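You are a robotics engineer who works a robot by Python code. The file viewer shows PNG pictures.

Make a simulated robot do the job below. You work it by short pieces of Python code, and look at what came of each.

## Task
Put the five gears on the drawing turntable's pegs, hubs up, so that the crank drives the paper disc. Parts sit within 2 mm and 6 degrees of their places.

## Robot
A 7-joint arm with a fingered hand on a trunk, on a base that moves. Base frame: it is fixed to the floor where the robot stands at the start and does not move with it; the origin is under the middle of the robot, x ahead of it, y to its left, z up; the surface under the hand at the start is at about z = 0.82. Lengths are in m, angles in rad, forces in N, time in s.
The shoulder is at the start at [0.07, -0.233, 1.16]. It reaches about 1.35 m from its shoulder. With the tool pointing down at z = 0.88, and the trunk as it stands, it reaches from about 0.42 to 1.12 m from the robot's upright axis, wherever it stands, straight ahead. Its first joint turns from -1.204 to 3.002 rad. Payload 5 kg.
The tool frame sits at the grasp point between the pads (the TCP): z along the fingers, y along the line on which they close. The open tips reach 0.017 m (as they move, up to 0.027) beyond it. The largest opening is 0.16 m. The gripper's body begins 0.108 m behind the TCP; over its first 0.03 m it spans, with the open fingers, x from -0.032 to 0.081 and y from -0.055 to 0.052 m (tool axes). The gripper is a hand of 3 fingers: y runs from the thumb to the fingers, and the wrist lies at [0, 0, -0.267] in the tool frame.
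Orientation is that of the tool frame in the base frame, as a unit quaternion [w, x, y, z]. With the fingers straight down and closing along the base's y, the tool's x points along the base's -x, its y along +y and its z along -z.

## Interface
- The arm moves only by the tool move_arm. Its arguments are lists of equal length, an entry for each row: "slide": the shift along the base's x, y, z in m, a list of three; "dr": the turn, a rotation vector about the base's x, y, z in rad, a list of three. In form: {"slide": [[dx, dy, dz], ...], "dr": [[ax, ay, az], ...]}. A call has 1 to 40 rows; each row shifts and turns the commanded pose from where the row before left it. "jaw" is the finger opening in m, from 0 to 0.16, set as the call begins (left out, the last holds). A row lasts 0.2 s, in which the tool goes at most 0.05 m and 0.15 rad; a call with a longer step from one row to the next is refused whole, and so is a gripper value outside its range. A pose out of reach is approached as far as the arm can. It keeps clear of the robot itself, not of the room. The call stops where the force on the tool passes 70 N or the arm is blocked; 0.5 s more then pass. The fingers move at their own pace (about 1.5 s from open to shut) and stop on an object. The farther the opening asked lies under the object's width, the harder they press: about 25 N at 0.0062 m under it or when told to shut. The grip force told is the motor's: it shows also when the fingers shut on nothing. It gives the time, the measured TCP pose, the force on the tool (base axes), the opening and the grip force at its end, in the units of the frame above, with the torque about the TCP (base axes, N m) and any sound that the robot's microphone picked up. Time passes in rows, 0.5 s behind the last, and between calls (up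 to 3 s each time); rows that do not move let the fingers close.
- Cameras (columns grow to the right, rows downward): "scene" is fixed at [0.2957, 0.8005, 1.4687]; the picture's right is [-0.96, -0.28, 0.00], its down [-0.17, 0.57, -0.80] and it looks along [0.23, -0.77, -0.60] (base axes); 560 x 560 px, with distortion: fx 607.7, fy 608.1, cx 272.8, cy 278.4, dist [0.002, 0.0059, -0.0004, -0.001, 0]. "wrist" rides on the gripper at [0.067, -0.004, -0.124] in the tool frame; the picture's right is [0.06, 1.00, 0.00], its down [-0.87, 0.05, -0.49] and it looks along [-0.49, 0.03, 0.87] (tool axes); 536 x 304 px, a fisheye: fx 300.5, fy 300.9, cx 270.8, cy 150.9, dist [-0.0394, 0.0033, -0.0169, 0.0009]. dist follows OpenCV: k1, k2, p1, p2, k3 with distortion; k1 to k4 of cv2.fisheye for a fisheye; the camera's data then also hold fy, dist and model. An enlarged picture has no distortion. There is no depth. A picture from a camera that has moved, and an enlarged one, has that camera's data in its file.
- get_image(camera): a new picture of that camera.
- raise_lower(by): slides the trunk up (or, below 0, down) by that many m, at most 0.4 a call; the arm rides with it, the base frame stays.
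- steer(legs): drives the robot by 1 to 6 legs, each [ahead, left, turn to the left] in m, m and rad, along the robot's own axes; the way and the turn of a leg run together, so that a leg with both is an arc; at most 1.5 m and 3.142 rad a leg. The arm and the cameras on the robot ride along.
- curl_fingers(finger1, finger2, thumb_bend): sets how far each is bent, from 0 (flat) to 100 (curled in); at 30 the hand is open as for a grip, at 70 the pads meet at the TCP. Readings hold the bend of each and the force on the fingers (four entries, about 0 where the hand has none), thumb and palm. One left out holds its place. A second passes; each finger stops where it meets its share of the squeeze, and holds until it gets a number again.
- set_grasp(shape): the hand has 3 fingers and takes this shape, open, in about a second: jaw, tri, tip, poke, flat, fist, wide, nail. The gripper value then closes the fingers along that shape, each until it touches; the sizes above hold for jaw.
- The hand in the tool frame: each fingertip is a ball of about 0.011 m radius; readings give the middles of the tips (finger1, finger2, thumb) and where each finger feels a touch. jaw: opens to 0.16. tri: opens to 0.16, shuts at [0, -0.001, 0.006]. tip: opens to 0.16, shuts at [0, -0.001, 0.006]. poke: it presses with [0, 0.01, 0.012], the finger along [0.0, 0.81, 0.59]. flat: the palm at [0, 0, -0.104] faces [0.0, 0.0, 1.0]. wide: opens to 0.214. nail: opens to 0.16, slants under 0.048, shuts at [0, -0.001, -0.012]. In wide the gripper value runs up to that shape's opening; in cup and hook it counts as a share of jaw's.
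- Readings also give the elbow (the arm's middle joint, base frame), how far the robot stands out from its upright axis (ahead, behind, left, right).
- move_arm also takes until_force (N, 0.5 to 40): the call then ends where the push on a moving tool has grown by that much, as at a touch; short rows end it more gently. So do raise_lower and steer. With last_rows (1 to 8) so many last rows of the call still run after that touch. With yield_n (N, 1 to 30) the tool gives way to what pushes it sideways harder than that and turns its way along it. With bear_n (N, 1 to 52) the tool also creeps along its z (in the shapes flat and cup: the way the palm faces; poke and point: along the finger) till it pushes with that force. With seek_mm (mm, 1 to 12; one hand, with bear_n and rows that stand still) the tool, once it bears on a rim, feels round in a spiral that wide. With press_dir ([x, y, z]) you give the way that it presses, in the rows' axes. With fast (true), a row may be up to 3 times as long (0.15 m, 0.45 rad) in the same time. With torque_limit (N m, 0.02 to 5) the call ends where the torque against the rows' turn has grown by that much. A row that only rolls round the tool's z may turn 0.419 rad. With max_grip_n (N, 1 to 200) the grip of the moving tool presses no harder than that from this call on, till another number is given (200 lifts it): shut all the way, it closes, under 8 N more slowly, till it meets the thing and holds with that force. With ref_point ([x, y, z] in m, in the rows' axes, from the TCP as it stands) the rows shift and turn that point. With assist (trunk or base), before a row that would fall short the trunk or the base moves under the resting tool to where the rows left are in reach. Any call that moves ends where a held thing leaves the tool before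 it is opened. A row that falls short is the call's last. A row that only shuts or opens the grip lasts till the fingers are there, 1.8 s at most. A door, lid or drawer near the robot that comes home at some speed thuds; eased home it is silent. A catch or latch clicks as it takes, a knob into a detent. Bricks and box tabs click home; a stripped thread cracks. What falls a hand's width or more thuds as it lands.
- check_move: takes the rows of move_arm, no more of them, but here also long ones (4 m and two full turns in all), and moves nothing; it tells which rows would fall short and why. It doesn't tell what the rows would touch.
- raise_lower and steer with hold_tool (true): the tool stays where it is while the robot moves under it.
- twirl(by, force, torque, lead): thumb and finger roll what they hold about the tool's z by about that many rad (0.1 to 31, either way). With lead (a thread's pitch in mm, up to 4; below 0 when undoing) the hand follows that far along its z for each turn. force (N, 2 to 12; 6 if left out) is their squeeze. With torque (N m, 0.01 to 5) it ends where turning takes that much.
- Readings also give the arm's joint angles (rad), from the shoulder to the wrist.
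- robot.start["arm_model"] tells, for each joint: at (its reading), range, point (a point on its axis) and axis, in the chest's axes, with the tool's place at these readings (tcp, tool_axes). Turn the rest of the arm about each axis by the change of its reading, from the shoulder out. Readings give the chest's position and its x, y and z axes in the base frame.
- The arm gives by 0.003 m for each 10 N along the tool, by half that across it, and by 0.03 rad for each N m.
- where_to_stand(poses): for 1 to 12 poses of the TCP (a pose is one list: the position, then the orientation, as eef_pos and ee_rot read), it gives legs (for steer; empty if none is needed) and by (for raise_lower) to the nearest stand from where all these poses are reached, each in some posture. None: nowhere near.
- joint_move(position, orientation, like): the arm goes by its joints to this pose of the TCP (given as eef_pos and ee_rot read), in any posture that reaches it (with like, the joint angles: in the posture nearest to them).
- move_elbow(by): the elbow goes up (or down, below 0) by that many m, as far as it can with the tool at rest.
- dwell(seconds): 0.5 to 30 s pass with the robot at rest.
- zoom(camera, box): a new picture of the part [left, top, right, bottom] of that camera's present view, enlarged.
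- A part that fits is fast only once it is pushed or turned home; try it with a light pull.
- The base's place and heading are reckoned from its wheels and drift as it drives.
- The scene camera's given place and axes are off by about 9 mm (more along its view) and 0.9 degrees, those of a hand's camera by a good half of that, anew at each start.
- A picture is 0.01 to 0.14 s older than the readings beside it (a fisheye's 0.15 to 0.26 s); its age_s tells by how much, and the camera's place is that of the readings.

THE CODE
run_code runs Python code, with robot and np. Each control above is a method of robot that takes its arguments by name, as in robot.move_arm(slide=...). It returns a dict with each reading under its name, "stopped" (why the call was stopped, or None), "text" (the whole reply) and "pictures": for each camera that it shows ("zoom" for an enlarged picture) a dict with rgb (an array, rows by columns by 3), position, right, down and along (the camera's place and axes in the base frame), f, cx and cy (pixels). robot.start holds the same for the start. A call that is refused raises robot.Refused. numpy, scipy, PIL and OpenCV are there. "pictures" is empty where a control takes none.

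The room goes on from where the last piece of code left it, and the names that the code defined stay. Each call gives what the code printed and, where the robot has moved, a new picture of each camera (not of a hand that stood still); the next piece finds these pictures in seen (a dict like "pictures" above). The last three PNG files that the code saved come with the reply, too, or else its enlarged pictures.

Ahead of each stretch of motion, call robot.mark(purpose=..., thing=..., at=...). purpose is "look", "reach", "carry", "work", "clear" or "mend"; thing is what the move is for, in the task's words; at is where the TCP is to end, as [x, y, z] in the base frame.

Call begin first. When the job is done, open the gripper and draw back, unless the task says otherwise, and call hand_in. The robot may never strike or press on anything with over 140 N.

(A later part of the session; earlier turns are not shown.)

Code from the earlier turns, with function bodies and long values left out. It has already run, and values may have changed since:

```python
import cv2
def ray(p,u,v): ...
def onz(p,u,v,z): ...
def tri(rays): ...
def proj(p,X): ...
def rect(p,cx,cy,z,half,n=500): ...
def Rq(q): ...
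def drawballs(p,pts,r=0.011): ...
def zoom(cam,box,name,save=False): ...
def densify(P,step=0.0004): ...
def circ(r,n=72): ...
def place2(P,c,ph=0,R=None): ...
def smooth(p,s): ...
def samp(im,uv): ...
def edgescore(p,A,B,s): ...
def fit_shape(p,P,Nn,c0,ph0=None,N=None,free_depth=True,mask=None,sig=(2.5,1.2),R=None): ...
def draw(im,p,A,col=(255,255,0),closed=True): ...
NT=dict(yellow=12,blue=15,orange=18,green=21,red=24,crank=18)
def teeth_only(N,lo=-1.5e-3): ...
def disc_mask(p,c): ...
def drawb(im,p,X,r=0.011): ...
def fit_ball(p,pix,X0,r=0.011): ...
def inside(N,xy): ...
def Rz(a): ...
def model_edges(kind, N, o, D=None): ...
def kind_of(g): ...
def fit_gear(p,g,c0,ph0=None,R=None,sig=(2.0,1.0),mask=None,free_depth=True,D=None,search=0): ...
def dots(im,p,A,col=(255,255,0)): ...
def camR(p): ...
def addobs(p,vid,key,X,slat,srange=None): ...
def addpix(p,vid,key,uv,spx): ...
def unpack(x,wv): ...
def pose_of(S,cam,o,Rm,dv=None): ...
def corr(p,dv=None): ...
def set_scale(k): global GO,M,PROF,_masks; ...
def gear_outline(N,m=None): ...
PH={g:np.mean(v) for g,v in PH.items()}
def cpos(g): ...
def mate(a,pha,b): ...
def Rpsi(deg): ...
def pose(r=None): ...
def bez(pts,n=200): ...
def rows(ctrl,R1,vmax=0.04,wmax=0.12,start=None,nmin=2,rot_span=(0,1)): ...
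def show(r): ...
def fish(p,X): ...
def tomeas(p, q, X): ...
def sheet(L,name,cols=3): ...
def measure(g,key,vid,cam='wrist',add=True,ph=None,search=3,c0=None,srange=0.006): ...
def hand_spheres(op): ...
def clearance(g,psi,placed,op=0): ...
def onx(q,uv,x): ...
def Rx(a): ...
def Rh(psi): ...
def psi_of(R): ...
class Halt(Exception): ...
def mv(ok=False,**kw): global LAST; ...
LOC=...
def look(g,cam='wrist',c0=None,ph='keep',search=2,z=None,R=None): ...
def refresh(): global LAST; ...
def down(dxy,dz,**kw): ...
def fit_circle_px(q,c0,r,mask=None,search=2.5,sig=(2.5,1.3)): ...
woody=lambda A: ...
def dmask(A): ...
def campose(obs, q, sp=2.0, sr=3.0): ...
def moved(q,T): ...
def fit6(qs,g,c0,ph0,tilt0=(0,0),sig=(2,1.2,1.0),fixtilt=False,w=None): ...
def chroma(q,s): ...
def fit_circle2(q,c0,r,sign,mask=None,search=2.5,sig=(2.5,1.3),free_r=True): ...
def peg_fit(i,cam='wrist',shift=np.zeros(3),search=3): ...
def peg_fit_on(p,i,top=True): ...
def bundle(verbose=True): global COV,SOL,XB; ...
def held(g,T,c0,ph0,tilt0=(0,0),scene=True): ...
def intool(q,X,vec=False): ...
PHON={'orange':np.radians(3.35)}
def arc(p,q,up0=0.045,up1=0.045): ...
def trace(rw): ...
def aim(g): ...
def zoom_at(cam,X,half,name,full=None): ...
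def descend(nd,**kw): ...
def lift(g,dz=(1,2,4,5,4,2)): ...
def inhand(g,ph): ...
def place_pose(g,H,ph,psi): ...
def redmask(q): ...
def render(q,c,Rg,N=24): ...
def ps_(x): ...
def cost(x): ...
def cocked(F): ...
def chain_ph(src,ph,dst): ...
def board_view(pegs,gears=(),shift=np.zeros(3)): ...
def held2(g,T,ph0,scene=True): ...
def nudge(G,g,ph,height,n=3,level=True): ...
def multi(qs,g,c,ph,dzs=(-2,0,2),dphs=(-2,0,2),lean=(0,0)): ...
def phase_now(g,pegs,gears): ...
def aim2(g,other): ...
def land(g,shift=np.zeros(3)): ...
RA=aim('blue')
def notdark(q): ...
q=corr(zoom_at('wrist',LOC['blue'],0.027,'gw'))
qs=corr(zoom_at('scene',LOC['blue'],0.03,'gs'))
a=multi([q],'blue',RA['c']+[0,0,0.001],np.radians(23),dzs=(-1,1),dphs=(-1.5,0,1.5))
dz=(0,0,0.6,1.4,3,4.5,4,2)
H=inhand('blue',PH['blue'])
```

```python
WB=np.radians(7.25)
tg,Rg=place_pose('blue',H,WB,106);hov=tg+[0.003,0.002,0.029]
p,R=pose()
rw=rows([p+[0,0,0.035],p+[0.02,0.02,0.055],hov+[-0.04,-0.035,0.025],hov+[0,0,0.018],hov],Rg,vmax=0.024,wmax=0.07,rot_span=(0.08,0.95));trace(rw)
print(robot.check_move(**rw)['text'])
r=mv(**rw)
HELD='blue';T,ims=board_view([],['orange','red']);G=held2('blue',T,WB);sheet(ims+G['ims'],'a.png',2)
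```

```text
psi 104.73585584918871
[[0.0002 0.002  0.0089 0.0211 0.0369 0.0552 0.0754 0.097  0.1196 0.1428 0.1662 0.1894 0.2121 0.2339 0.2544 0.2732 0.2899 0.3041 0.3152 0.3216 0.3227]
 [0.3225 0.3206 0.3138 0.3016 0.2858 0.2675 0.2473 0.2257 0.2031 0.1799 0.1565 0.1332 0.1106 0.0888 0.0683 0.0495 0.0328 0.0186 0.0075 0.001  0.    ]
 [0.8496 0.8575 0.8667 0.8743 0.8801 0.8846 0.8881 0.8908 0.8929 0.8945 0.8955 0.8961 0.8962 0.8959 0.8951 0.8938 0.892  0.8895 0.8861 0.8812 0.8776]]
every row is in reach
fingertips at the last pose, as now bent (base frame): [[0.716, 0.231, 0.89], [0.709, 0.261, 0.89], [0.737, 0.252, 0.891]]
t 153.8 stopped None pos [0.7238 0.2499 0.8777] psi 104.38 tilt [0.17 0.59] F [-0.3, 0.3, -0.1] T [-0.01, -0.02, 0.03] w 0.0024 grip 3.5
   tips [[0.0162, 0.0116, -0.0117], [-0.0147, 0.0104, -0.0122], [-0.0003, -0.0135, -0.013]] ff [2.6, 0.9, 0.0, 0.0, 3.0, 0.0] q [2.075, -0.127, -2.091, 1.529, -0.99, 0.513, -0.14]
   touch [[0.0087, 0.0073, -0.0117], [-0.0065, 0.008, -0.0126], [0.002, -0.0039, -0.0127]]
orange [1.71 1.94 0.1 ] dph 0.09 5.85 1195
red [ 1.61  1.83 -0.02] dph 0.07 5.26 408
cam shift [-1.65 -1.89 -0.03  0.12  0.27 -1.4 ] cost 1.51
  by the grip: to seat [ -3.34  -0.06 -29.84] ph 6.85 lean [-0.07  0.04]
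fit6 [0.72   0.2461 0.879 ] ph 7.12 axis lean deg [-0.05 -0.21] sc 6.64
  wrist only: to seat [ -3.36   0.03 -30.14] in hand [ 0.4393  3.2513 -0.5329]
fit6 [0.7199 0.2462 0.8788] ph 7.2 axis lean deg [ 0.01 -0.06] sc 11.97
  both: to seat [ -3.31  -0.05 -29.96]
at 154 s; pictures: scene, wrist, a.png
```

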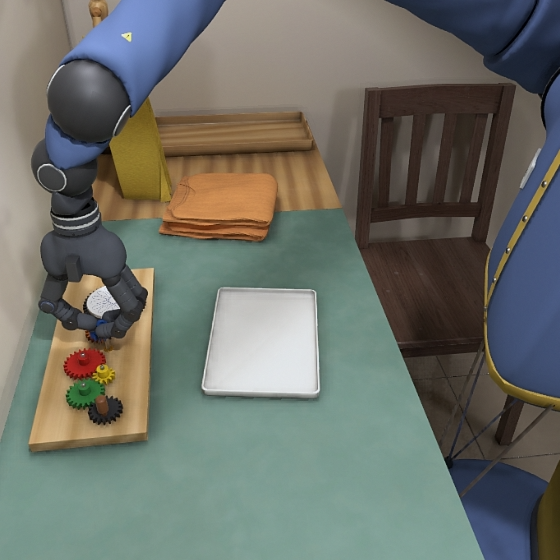

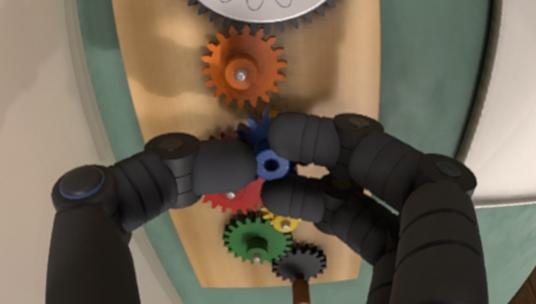

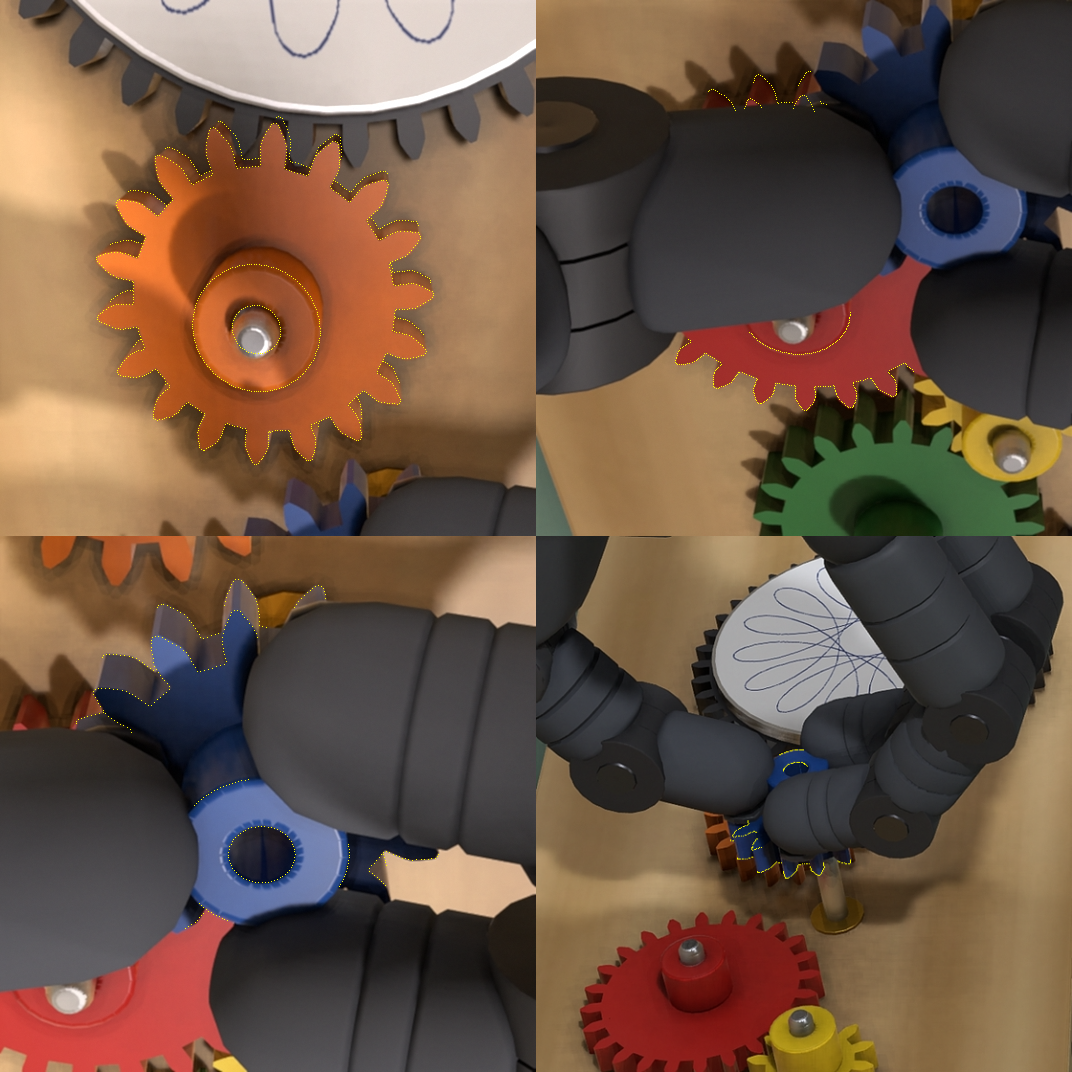

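```python
print(pose())
print({k:v for k,v in G.items() if k!='ims'})
print(H)
print(WB, HELD)
```

```text
(array([0.7238, 0.2499, 0.8777]), array([[ 0.2484, -0.9687,  0.003 ],
       [-0.9686, -0.2483,  0.0104],
       [-0.0093, -0.0054, -0.9999]]))
{'c': array([0.7199, 0.2462, 0.8788]), 'R': array([[ 0.9921, -0.1254,  0.0002],
       [ 0.1254,  0.9921, -0.001 ],
       [-0.0001,  0.001 ,  1.    ]]), 'ph': np.float64(0.12568433940740342), 'sc': np.float64(11.96565212815058), 'w': {'c': array([0.72  , 0.2461, 0.879 ]), 'R': array([[ 0.9923, -0.1239, -0.0009],
       [ 0.1239,  0.9923, -0.0037],
       [ 0.0014,  0.0036,  1.    ]]), 'ph': np.float64(0.12422900870575748), 'ims': [array([[[186, 141,  90],
        [186, 140,  90],
        [186, 140,  90],
        ...,
        [162, 130,  99],
        [163, 131,  99],
        [162, 131,  99]],

       [[186, 140,  89],
        [184, 139,  89],
        [184, 138,  88],
        ...,
        [159, 127,  96],
        [159, 128,  96],
        [160, 128,  98]],

       [[186, 140,  90],
        [186, 141,  91],
        [186, 140,  90],
        ...,
        [157, 126,  95],
        [159, 127,  96],
        [159, 128,  97]],

       ...,

       [[229, 186, 134],
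        [229, 184, 133],
        [226, 182, 131],
        ...,
        [  9,   6,   6],
        [ 12,   9,   8],
        [ 15,  11,  10]],

       [[229, 185, 133],
        [229, 184, 133],
        [228, 183, 132],
        ...,
        [ 10,   8,   6],
        [  9,   6,   4],
        [  8,   4,   2]],

       [[229, 184, 132],
        [228, 184, 132],
        [227, 182, 131],
        ...,
        [ 10,   8,   6],
        [  8,   6,   4],
        [  9,   7,   4]]], shape=(536, 536, 3), dtype=uint8)], 'sc': np.float64(6.640011842315755)}}
{'c': array([0.4737, 0.0415, 0.8467]), 'R': array([[ 0.9003, -0.4352, -0.0008],
       [ 0.4352,  0.9003,  0.0103],
       [-0.0038, -0.0096,  0.9999]]), 'ph': np.float64(0.45029436971597264), 'ims': [array([[[156, 143, 135],
        [154, 142, 134],
        [154, 144, 136],
        ...,
        [ 29,  29,  21],
        [ 14,  16,  10],
        [ 16,  18,  13]],

       [[152, 141, 132],
        [154, 143, 135],
        [153, 142, 134],
        ...,
        [ 37,  36,  30],
        [ 17,  18,  13],
        [ 16,  18,  13]],

       [[154, 143, 133],
        [155, 145, 136],
        [155, 145, 136],
        ...,
        [ 50,  49,  42],
        [ 22,  23,  17],
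        [ 15,  17,  13]],

       ...,

       [[246, 233, 222],
        [246, 233, 222],
        [246, 232, 222],
        ...,
        [ 50,  46,  44],
        [ 50,  46,  44],
        [ 50,  46,  44]],

       [[245, 233, 223],
        [245, 232, 221],
        [246, 233, 222],
        ...,
        [ 50,  46,  45],
        [ 52,  47,  46],
        [ 50,  45,  44]],

       [[245, 232, 222],
        [246, 233, 222],
        [246, 233, 221],
        ...,
        [ 51,  46,  46],
        [ 51,  46,  45],
        [ 51,  46,  45]]], shape=(536, 536, 3), dtype=uint8)], 'sc': np.float64(5.774565375599466), 'gh': array([ 0.0004,  0.0032, -0.0002]), 'Rt': array([[-0.2842, -0.9587, -0.0105],
       [-0.9587,  0.2843, -0.004 ],
       [ 0.0068,  0.0089, -0.9999]])}
0.1265363707695889 blue
at 154 s; pictures: none, as the robot has not moved
```

```python
robot.mark(purpose='carry',thing='blue gear',at=[0.7205,0.2499,0.8487])
G['ph']=WB
nudge(G,'blue',WB,0.026,level=False)
T,ims=board_view([],['orange','red']); G=held2('blue',T,WB); sheet(G['ims'],'a.png')
print(pose()[0], np.degrees(G['ph']), np.degrees(G['R'][:2,2]))
```

```text
nudge [-3.3091 -0.0503 -3.9552] [0. 0. 0.]
t 154.8 stopped None pos [0.7208 0.2514 0.8724] psi 104.38 tilt [0.26 0.52] F [-0.3, -0.4, -0.3] T [0.03, 0.0, -0.01] w 0.0024 grip 3.2
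   tips [[0.0162, 0.0116, -0.0117], [-0.0147, 0.0104, -0.0122], [-0.0003, -0.0135, -0.013]] ff [2.7, 0.9, 0.0, 0.1, 2.9, 0.1] q [2.068, -0.129, -2.089, 1.536, -0.99, 0.503, -0.133]
   touch [[0.0079, 0.0063, -0.0114], [-0.0065, 0.0078, -0.0121], [0.0017, -0.004, -0.0123]]
orange [ 0.93  1.91 -0.96] dph 0.17 5.31 1190
red [ 0.73  1.88 -1.2 ] dph 0.14 4.91 514
cam shift [-0.85 -1.81  0.94  0.22  0.08 -2.28] cost 1.29
  by the grip: to seat [  0.84  -0.88 -25.65] ph 6.82 lean [-0.15  0.06]
fit6 [0.7158 0.2469 0.8749] ph 7.15 axis lean deg [-0.1  -0.13] sc 6.32
  wrist only: to seat [  0.82  -0.76 -25.99] in hand [ 0.471   3.2623 -0.5812]
fit6 [0.7156 0.2474 0.874 ] ph 7.06 axis lean deg [-0.25  0.01] sc 11.25
  both: to seat [  0.96  -1.2  -25.15]
[0.7208 0.2514 0.8724] 7.064880419992276 [-0.2466  0.0124]
at 155 s; pictures: scene, wrist, a.png
```

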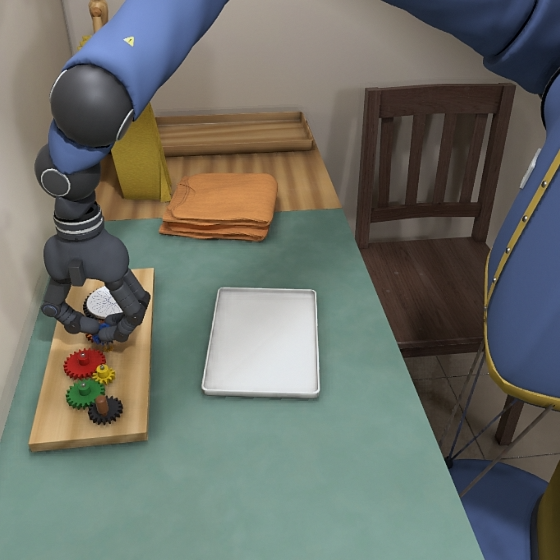

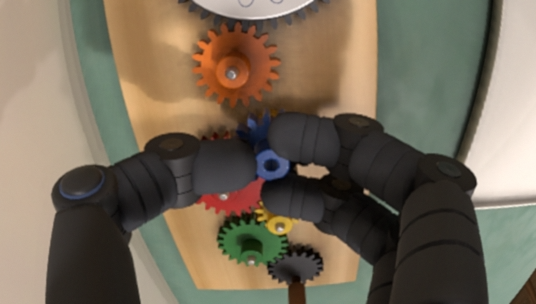

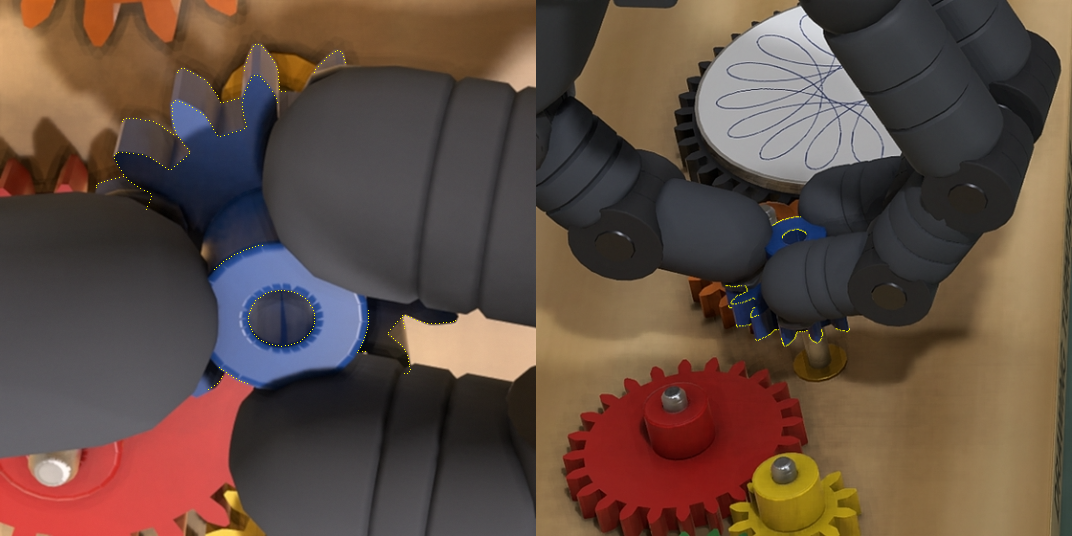

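```python
dz=np.array([0.4,1,1.2,1.2,1.6,2.2,2.6,2.2,1.5,0.9])*1e-3
sl=[[0,0,-b] for b in dz]; sl[0][0]=0.00055; sl[0][1]=-0.0006
r=mv(ok=True,slide=sl,dr=[[0,0,0]]*len(sl),until_force=3)
T,ims=board_view([],['orange','red']); G=held2('blue',T,WB); sheet(G['ims'],'a.png')
print(pose()[0], np.degrees(G['ph']), np.degrees(G['R'][:2,2]))
```

```text
t 158.1 stopped stopped in row 10: the force on the tool changed by as much as was asked; the commanded pose now lies on the row's line, as far along as the tool got pos [0.7218 0.249  0.8588] psi 104.29 tilt [0.26 0.52] F [2.3, 1.3, 0.4] T [-0.02, 0.01, -0.01] w 0.0024 grip 4.7
   tips [[0.0149, 0.0104, -0.0123], [-0.0145, 0.0104, -0.0117], [-0.0003, -0.0135, -0.013]] ff [3.0, 1.3, 0.1, 0.0, 5.0, 0.0] q [2.053, -0.129, -2.094, 1.538, -0.984, 0.485, -0.131]
   touch [[0.0077, 0.0057, -0.0129], [-0.0054, 0.0082, -0.0124], [0.0019, -0.005, -0.0116]]
orange [1.62 1.69 0.98] dph 0.12 5.11 1184
red [1.41 1.81 0.49] dph -0.09 5.46 578
cam shift [-1.54 -1.65 -0.8   0.41  0.24 -2.29] cost 1.5
  by the grip: to seat [  0.55   0.41 -11.67] ph 6.79 lean [-0.07  0.03]
fit6 [0.7166 0.246  0.861 ] ph 6.34 axis lean deg [-1.55 -0.96] sc 5.56
  wrist only: to seat [ -0.04   0.2  -12.18] in hand [ 0.2823  2.6163 -0.7536]
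fit6 [0.7166 0.2462 0.8606] ph 6.31 axis lean deg [-1.68 -0.75] sc 10.43
  both: to seat [  0.02  -0.01 -11.74]
[0.7218 0.249  0.8588] 6.3101579941682715 [-1.6846 -0.7504]
at 158 s; pictures: scene, wrist, a.png
```

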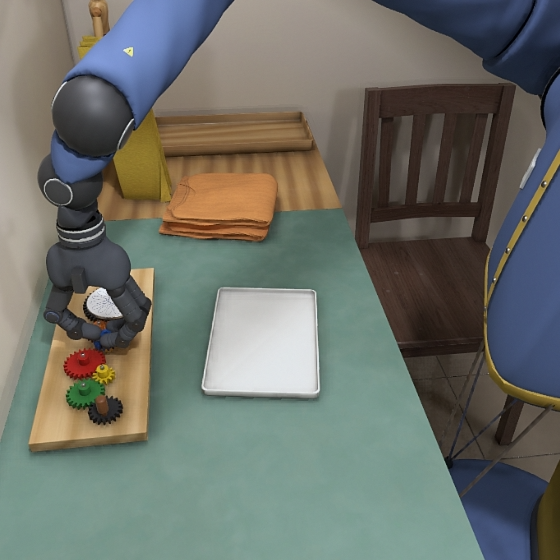

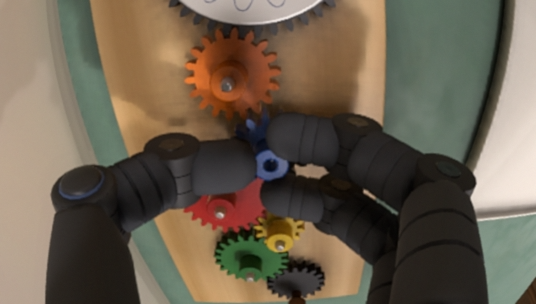

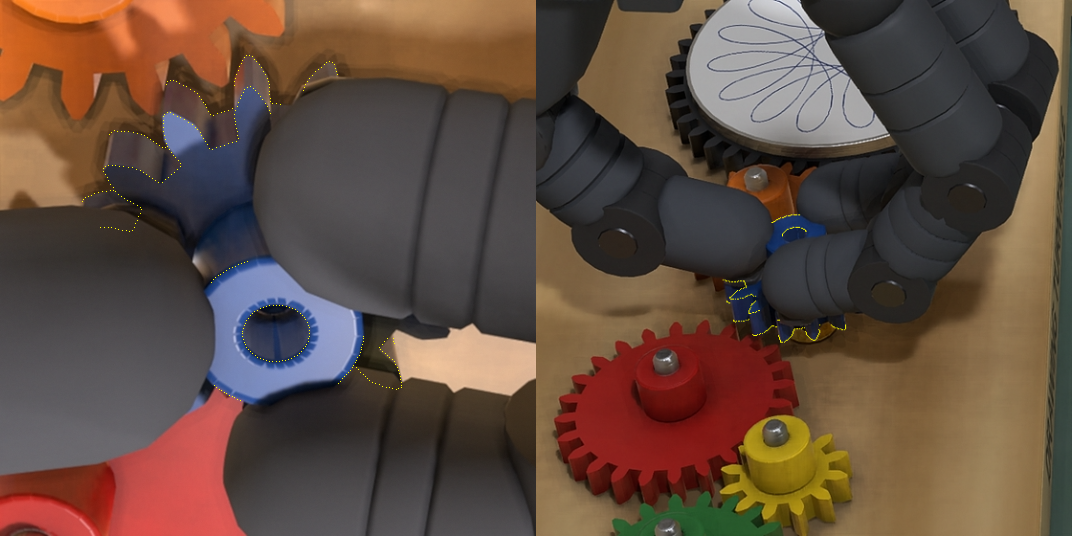

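```python
p,R=pose()
w=np.radians(0.75)
r=mv(ok=True,slide=[[0.0003,0.0002,-0.0004],[0.00025,0.00015,-0.0006],[0,0,-0.0005]],dr=[[0,0,w*.4],[0,0,w*.4],[0,0,w*.2]],ref_point=(R@H['gh']).tolist())
T,ims=board_view([],['orange','red']); G=held2('blue',T,WB); sheet(G['ims'],'a.png')
print(pose()[0], np.degrees(G['ph']), np.degrees(G['R'][:2,2]))
```

```text
t 159.1 stopped None pos [0.7219 0.2482 0.8574] psi 105.37 tilt [0.03 0.41] F [0.3, 1.5, 0.9] T [-0.02, 0.01, 0.01] w 0.0026 grip 4.6
   tips [[0.0149, 0.0104, -0.0123], [-0.0145, 0.0104, -0.0117], [0.0002, -0.0132, -0.0126]] ff [3.1, 1.5, 0.0, 0.0, 5.3, 0.0] q [2.051, -0.131, -2.098, 1.536, -0.981, 0.487, -0.148]
   touch [[0.0079, 0.0064, -0.0123], [-0.0058, 0.0082, -0.0118], [0.0015, -0.0051, -0.0109]]
orange [ 2.48  2.69 -1.19] dph 0.08 5.24 1180
red [ 2.31  2.85 -1.74] dph -0.09 5.42 588
cam shift [-2.41 -2.58  1.19  0.5   0.11 -2.04] cost 3.39
  by the grip: to seat [  0.29   0.57 -10.04] ph 7.75 lean [ 0.02 -0.01]
fit6 [0.7167 0.2461 0.8597] ph 6.79 axis lean deg [-1.03 -1.48] sc 5.55
  wrist only: to seat [ -0.09   0.06 -10.83] in hand [-0.0546  2.7375 -1.0235]
fit6 [0.7165 0.2465 0.8589] ph 7.04 axis lean deg [-0.7  -1.06] sc 10.14
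  both: to seat [  0.09  -0.31 -10.07]
[0.7219 0.2482 0.8574] 7.035806191356484 [-0.702  -1.0639]
at 159 s; pictures: scene, wrist, a.png
```

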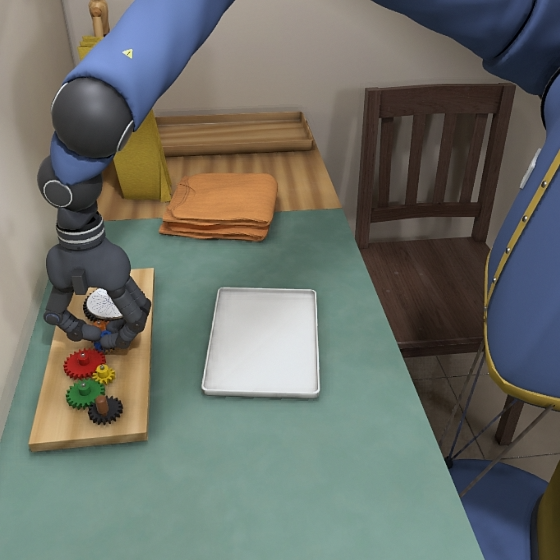

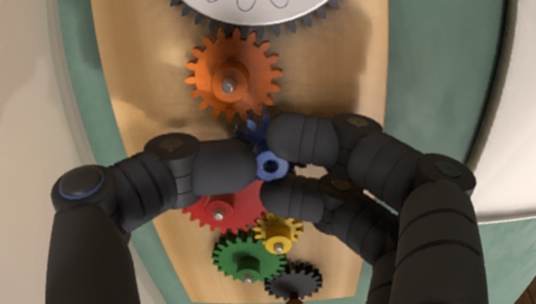

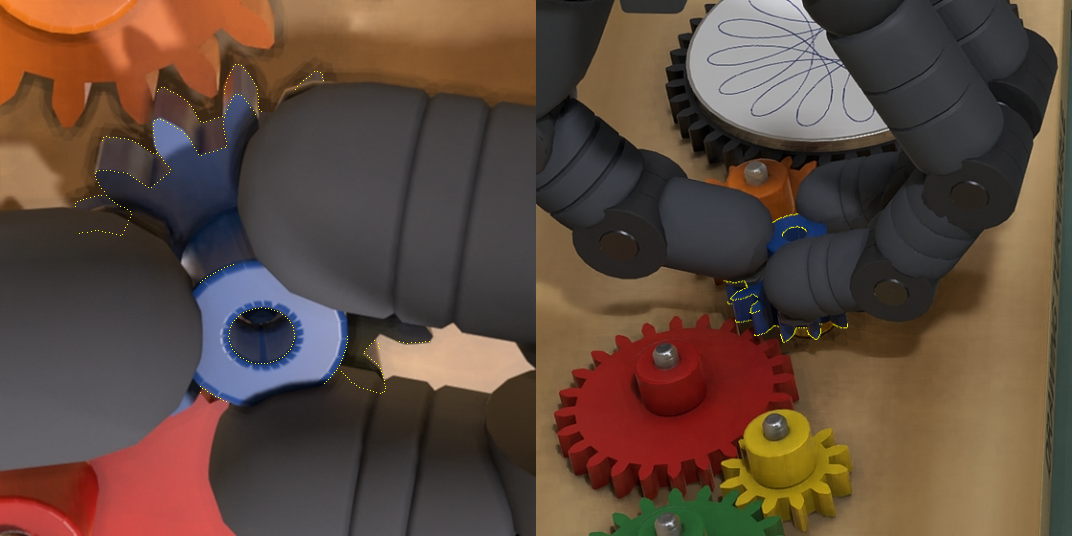

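```python
dz=np.array([0.6,1.0,1.1,1.3,1.6,1.6,1.3,0.8])*1e-3
sl=[[0,0,-b] for b in dz]; sl[0][0]=0.00005; sl[0][1]=0.00025; sl[1][1]=0.0001
dr=[[0,0,0]]*len(sl); dr[0]=[0,0,np.radians(0.15)]
p,R=pose()
r=mv(ok=True,slide=sl,dr=dr,until_force=3,ref_point=(R@H['gh']).tolist())
T,ims=board_view([],['orange','red']); G=held2('blue',T,WB); sheet(G['ims'],'a.png')
print(pose()[0], np.degrees(G['ph']), np.degrees(G['R'][:2,2]))
```

```text
t 161.0 stopped None pos [0.7216 0.2503 0.8488] psi 105.44 tilt [0.   0.57] F [0.9, 1.6, 0.2] T [0.0, 0.03, 0.01] w 0.0027 grip 4.2
   tips [[0.0149, 0.012, -0.0118], [-0.0145, 0.0104, -0.0117], [0.0002, -0.0132, -0.0126]] ff [2.9, 1.8, 0.0, 0.1, 4.3, 0.1] q [2.04, -0.133, -2.101, 1.534, -0.977, 0.48, -0.15]
   touch [[0.0079, 0.0058, -0.0121], [-0.006, 0.0089, -0.0117], [0.002, -0.0036, -0.0121]]
orange [ 1.41  2.71 -0.8 ] dph 0.14 4.89 1168
red [ 1.13  2.99 -1.37] dph -0.45 5.74 674
cam shift [-1.32 -2.59  0.8   0.41  0.03 -2.79] cost 2.31
  by the grip: to seat [-0.08  0.25 -2.6 ] ph 7.81 lean [ 0.07 -0.04]
fit6 [0.7164 0.2469 0.85  ] ph 8.32 axis lean deg [-2.66 -0.35] sc 4.59
  wrist only: to seat [ 0.17 -0.75 -1.12] in hand [-0.6641  3.2315  1.248 ]
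fit6 [0.7165 0.2465 0.8515] ph 8.1 axis lean deg [-0.44 -0.18] sc 9.17
  both: to seat [ 0.05 -0.31 -2.67]
[0.7216 0.2503 0.8488] 8.102633370750759 [-0.442  -0.1781]
at 161 s; pictures: scene, wrist, a.png
```

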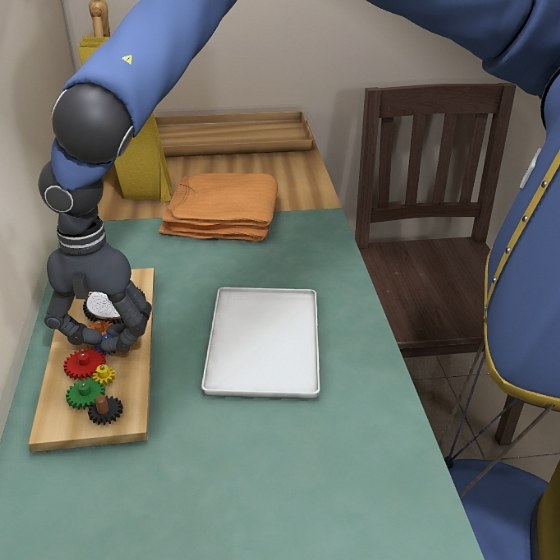

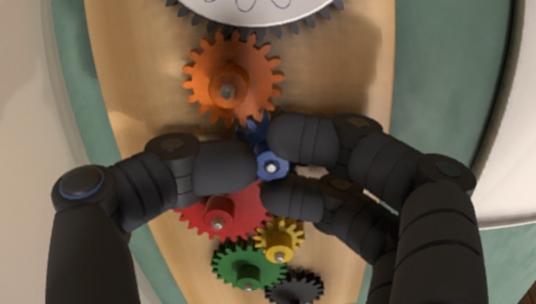

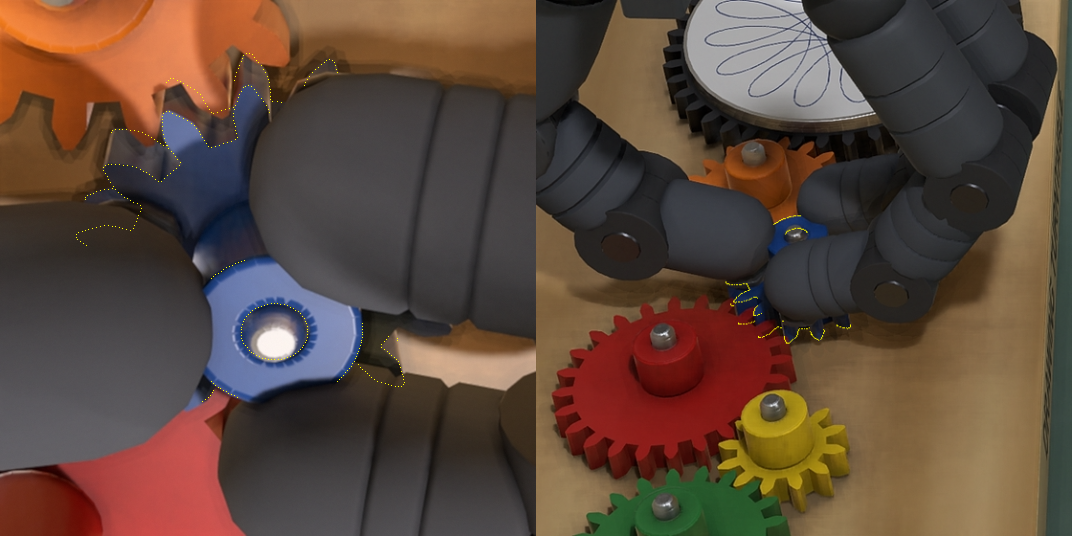

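```python
r=mv(ok=True,slide=[[0.0001,0.00015,-0.0008],[0,0,-0.0008],[0,0,-0.0005]],dr=[[0,0,0]]*3,until_force=3)
T,ims=board_view([],['orange','red']); G=held2('blue',T,WB); sheet(G['ims'],'a.png')
gap=(G['c']-cpos('blue'))[2]
print('gap',gap*1e3)
if gap<0.0018 and not r['stopped']:
    robot.mark(purpose='clear',thing='blue gear',at=[0.7216,0.2503,0.848])
    mv(slide=[[0,0,0],[0,0,0.0005],[0,0,0.0007]],dr=[[0,0,0]]*3,jaw=0.015)
    HELD=None; PHON['blue']=WB
    a=phase_now('blue',[],['orange','red'])
```

```text
t 161.8 stopped None pos [0.7215 0.25   0.8473] psi 105.37 tilt [0.07 0.66] F [0.4, 2.7, 1.6] T [-0.06, -0.01, -0.03] w 0.0021 grip 5.3
   tips [[0.0149, 0.012, -0.0118], [-0.0145, 0.0104, -0.0117], [0.0002, -0.0132, -0.0126]] ff [2.7, 2.5, 0.0, 0.1, 4.2, 0.0] q [2.037, -0.133, -2.103, 1.534, -0.977, 0.476, -0.15]
   touch [[0.0081, 0.0056, -0.0117], [-0.0078, 0.0097, -0.0111], [0.0021, -0.0036, -0.0126]]
orange [ 1.28  1.92 -0.79] dph 0.05 4.85 1152
red [ 1.03  2.16 -1.28] dph -0.53 5.7 704
cam shift [-1.19 -1.86  0.94  0.67  0.04 -2.71] cost 1.67
  by the grip: to seat [-0.21  0.39  0.21] ph 7.74 lean [ 0.06 -0.01]
fit6 [0.7176 0.2439 0.8521] ph 7.76 axis lean deg [2.9  0.06] sc 3.95
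  wrist only: to seat [-1.01  2.25 -3.22] in hand [ 2.326   2.9531 -3.6935]
fit6 [0.7174 0.2441 0.8517] ph 7.84 axis lean deg [3.7  0.19] sc 7.73
  both: to seat [-0.76  2.06 -2.85]
gap 2.8522808115938325
at 162 s; pictures: scene, wrist, a.png
```

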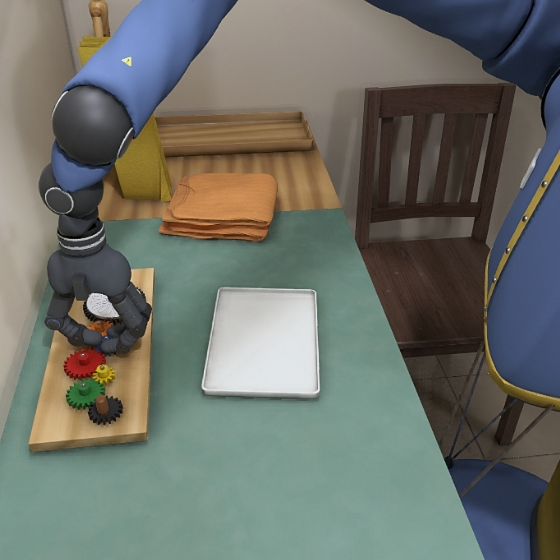

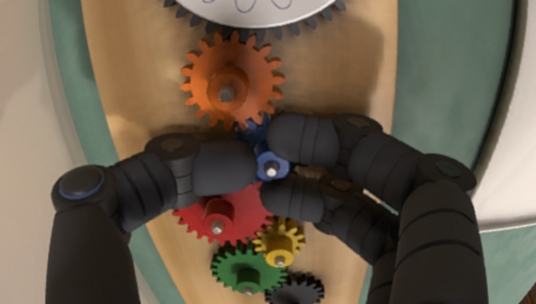

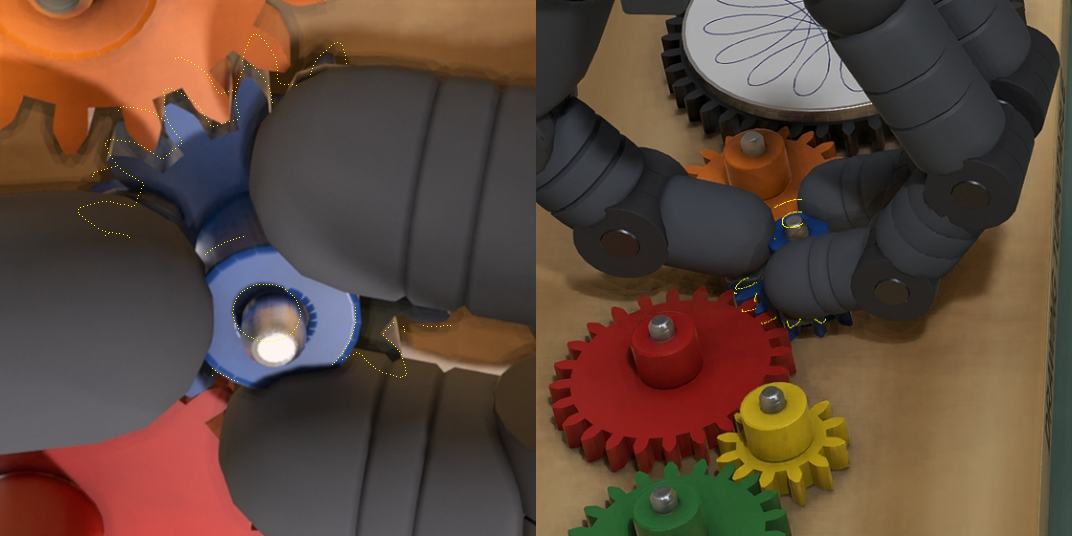

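```python
robot.mark(purpose='clear',thing='blue gear',at=[0.7215,0.25,0.8485])
mv(slide=[[0,0,0],[0,0,0.0005],[0,0,0.0007]],dr=[[0,0,0]]*3,jaw=0.015)
HELD=None; PHON['blue']=np.radians(7.7)
a=phase_now('blue',[],['orange','red'])
z=zoom_at('scene',cpos('blue'),0.045,'gs')
sheet(a['ims']+[z['rgb']],'a.png')
```

```text
t 163.4 stopped None pos [0.7213 0.2489 0.8481] psi 105.44 tilt [0.07 0.66] F [0.9, 0.3, -1.0] T [-0.03, -0.03, 0.02] w 0.0158 grip 0.0
   tips [[0.0154, 0.0182, -0.0121], [-0.0148, 0.0178, -0.0122], [0.0002, -0.0183, -0.0143]] ff [0.0, 0.0, 0.0, 0.0, 0.0, 0.0] q [2.039, -0.133, -2.103, 1.534, -0.977, 0.476, -0.148]
orange [ 2.03  2.5  -0.02] dph -0.5 5.22 1186
red [ 1.56  2.95 -0.7 ] dph -1.72 5.98 950
cam shift [-1.85 -2.42  0.19  0.45  0.07 -5.02] cost 3.12
fit6 [0.7166 0.246  0.8493] ph 11.02 axis lean deg [-0.36  0.18] sc 5.42
[ 0.0239 -0.1189  0.4269] tool [ 0.0155  3.8918 -1.1693]
at 163 s; pictures: scene, wrist, a.png
```

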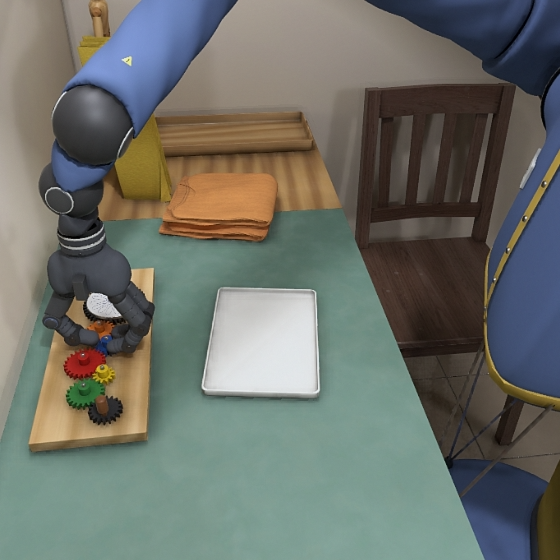

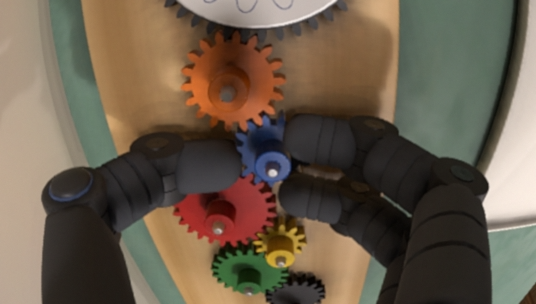

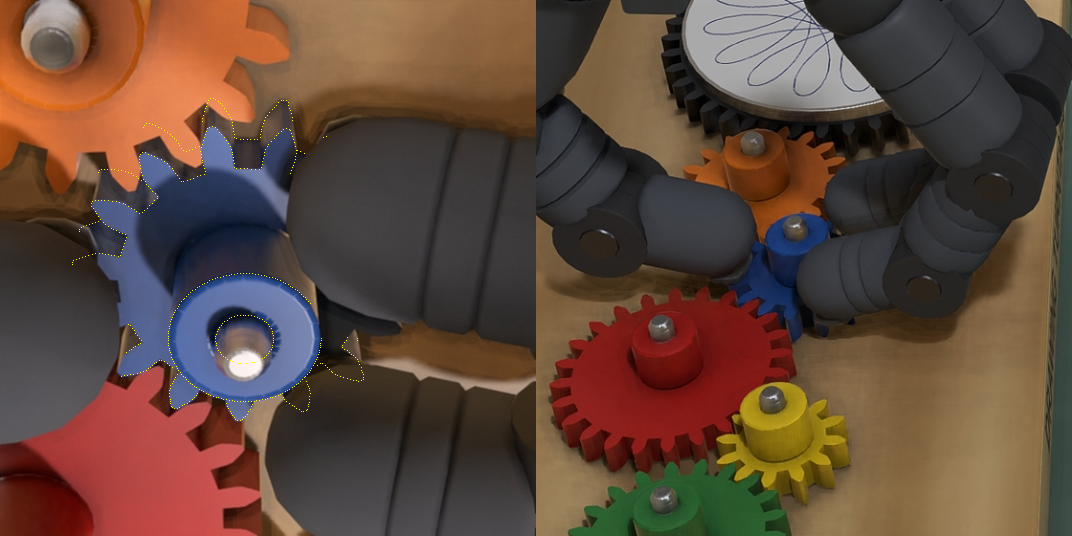

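```python
p,R=pose()
END=np.array([0.625,0.235,0.99])
robot.mark(purpose='clear',thing='blue gear',at=END.tolist())
s1=[[0,0,0.003],[0,0,0.008],[0,0,0.014],[-0.002,0,0.019],[-0.007,-0.001,0.020],[-0.010,-0.001,0.014]]
rest=END-p-np.sum(s1,0)
wx=np.array([.12,.22,.27,.22,.12,.05]); wz=np.array([.2,.28,.24,.16,.09,.03])
s2=[[rest[0]*a,rest[1]*a,rest[2]*b] for a,b in zip(wx,wz)]
print(robot.check_move(slide=s1+s2,dr=[[0,0,0]]*12)['text'][:300])
mv(slide=s1,dr=[[0,0,0]]*len(s1))
mv(slide=s2,dr=[[0,0,0]]*len(s2),jaw=0.11,max_grip_n=200)
z1=zoom_at('scene',np.array([0.712,0.285,0.85]),0.11,'gs')
z2=zoom_at('wrist',np.array([0.712,0.285,0.85]),0.11,'gw')
sheet([z1['rgb'],z2['rgb']],'a.png')
```

```text
every row is in reach
fingertips at the last pose, as now bent (base frame): [[0.612, 0.216, 1.002], [0.604, 0.245, 1.002], [0.643, 0.24, 1.004]]
t 165.1 stopped None pos [0.7044 0.2471 0.9265] psi 105.44 tilt [0.07 0.66] F [0.2, 0.0, 0.7] T [0.02, -0.01, 0.0] w 0.0159 grip 0.0
   tips [[0.0154, 0.0182, -0.0121], [-0.0148, 0.0178, -0.0122], [-0.0004, -0.0191, -0.0135]] ff [0.0, 0.1, 0.1, 0.1, 0.0, 0.0] q [2.133, -0.101, -2.039, 1.574, -1.025, 0.548, -0.138]
t 166.9 stopped None pos [0.6232 0.2355 0.9897] psi 105.44 tilt [-0.09  0.64] F [0.0, 0.0, 0.7] T [0.03, -0.01, -0.03] w 0.1083 grip 0.0
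   tips [[0.0142, 0.0652, 0.0065], [-0.0154, 0.0662, 0.0067], [-0.001, -0.0671, 0.0048]] ff [0.0, 0.1, 0.0, 0.1, 0.1, 0.0] q [2.224, -0.037, -1.925, 1.752, -1.061, 0.569, -0.016]
at 167 s; pictures: scene, wrist, a.png
```

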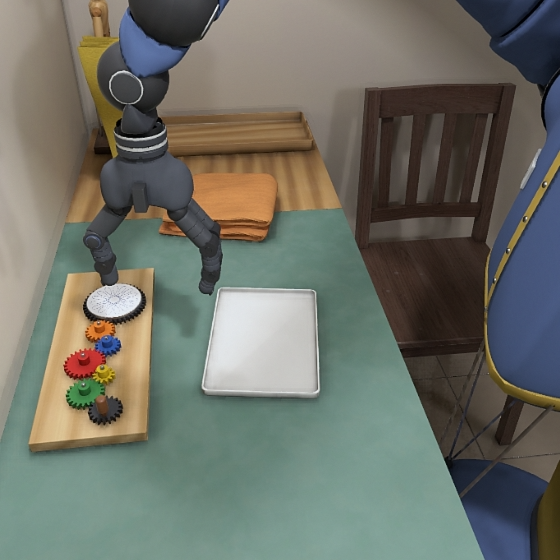

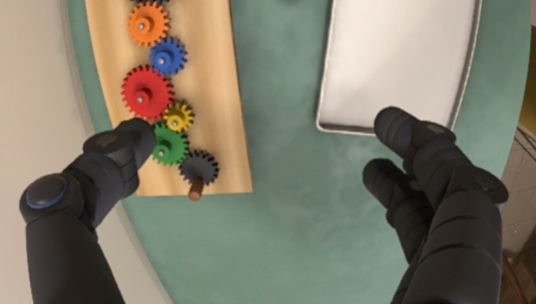

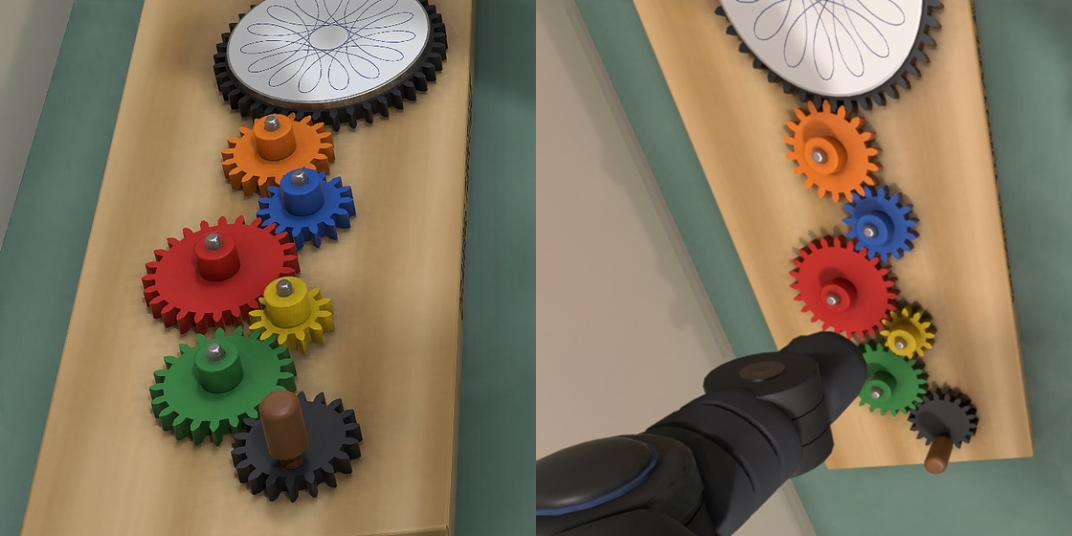

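```python
PHON['blue']=np.radians(11.0); PHON['red']=PHON['red']-np.radians(1.7); PHON['orange']=PHON['orange']-np.radians(0.5)
ims=[]
for g in ['orange','blue','red','yellow','green']:
    q=corr(zoom_at('scene',cpos(g),0.04,'gs'))
    a=fit6([q],g,cpos(g),PHON[g])
    print(g,'off seat mm',((a['c']-cpos(g))*1e3).round(2),'lean',np.degrees(a['R'][:2,2]).round(2))
    ims+=a['ims']
import cv2
from PIL import Image
ims=[cv2.resize(i,(400,400)) for i in ims]+[np.zeros((400,400,3),np.uint8)]
Image.fromarray(np.vstack([np.hstack(ims[:3]),np.hstack(ims[3:])])).save('a.png')
C={g:cpos(g) for g in ['orange','blue','red','yellow','green']}
def mid(a,b): return (C[a]*NT[b]+C[b]*NT[a])/(NT[a]+NT[b])
pts=[C['orange']+[-0.003,-0.02,0],mid('orange','blue'),mid('blue','red'),mid('red','yellow'),mid('yellow','green'),C['green']+[-0.018,0.015,0]]
zz=[cv2.resize(zoom_at('wrist',p_,0.02,'gw')['rgb'],(400,400)) for p_ in pts]
Image.fromarray(np.vstack([np.hstack(zz[:3]),np.hstack(zz[3:])])).save('b.png')
```

```text
fit6 [0.7445 0.2188 0.848 ] ph 1.44 axis lean deg [0.25 0.03] sc 7.2
orange off seat mm [ 0.88 -0.86 -0.87] lean [0.25 0.03]
fit6 [0.7165 0.2465 0.8491] ph 10.95 axis lean deg [-0.06 -0.19] sc 7.06
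blue off seat mm [-0.06  0.33  0.24] lean [-0.06 -0.19]
fit6 [0.7317 0.2876 0.8474] ph 13.1 axis lean deg [0.09 0.04] sc 6.3
red off seat mm [ 0.92 -1.07 -1.47] lean [0.09 0.04]
fit6 [0.6926 0.3025 0.8478] ph 15.74 axis lean deg [-0.29  0.16] sc 6.88
yellow off seat mm [ 0.49 -0.57 -1.01] lean [-0.29  0.16]
fit6 [0.7006 0.3395 0.8482] ph 10.59 axis lean deg [0.14 0.06] sc 5.87
green off seat mm [ 0.41 -0.59 -0.65] lean [0.14 0.06]
at 167 s; pictures: a.png, b.png
```

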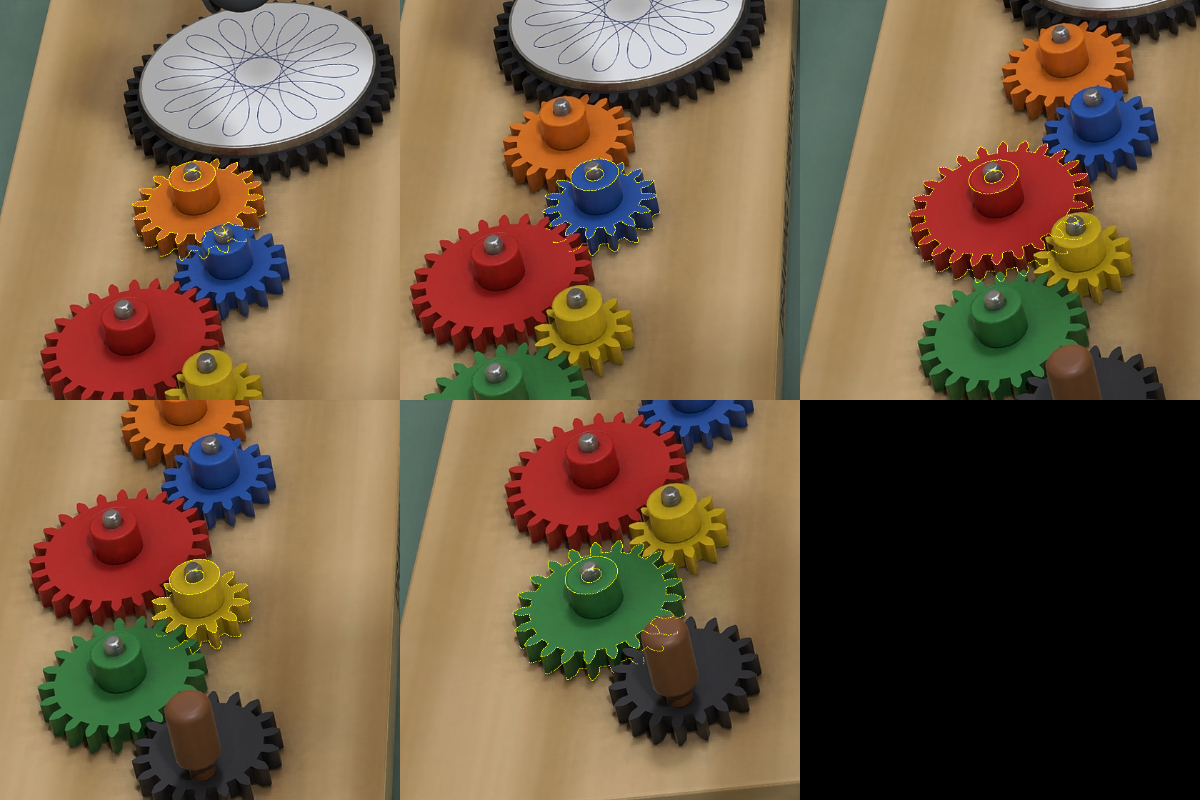

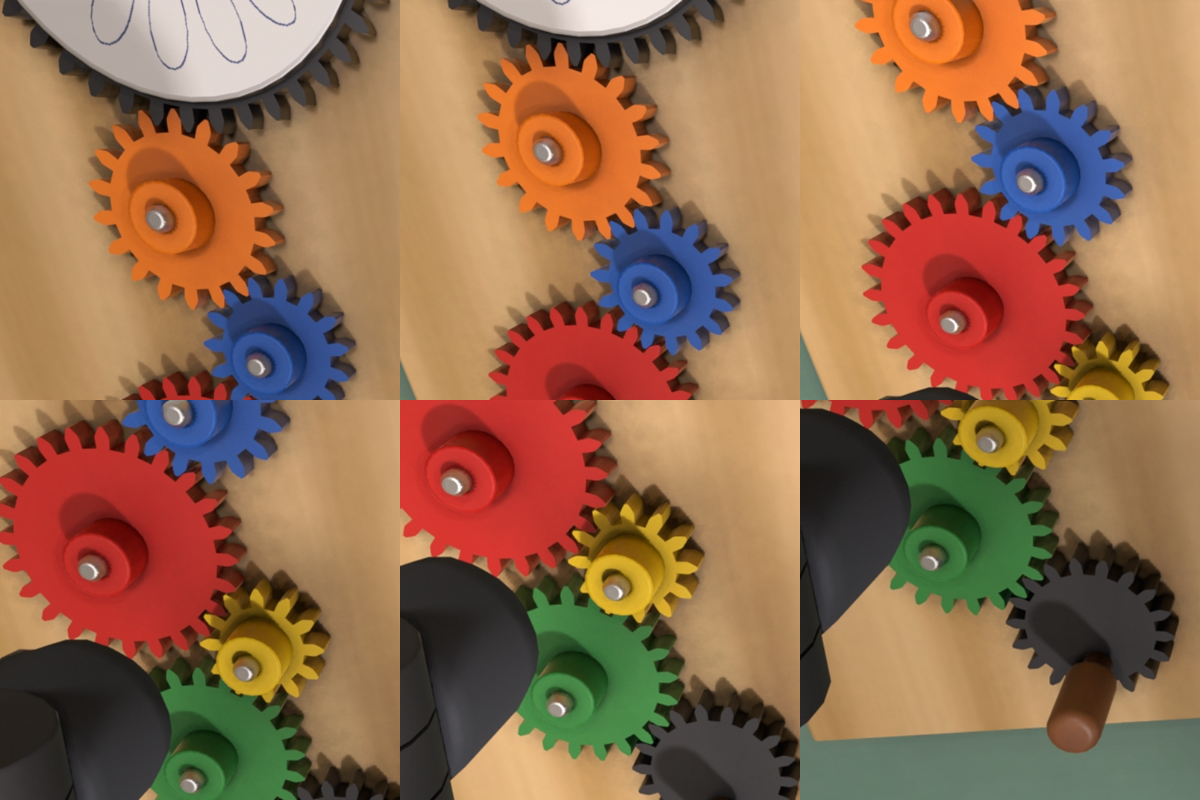

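Request:
hand_in()

```text
Handed in.
```

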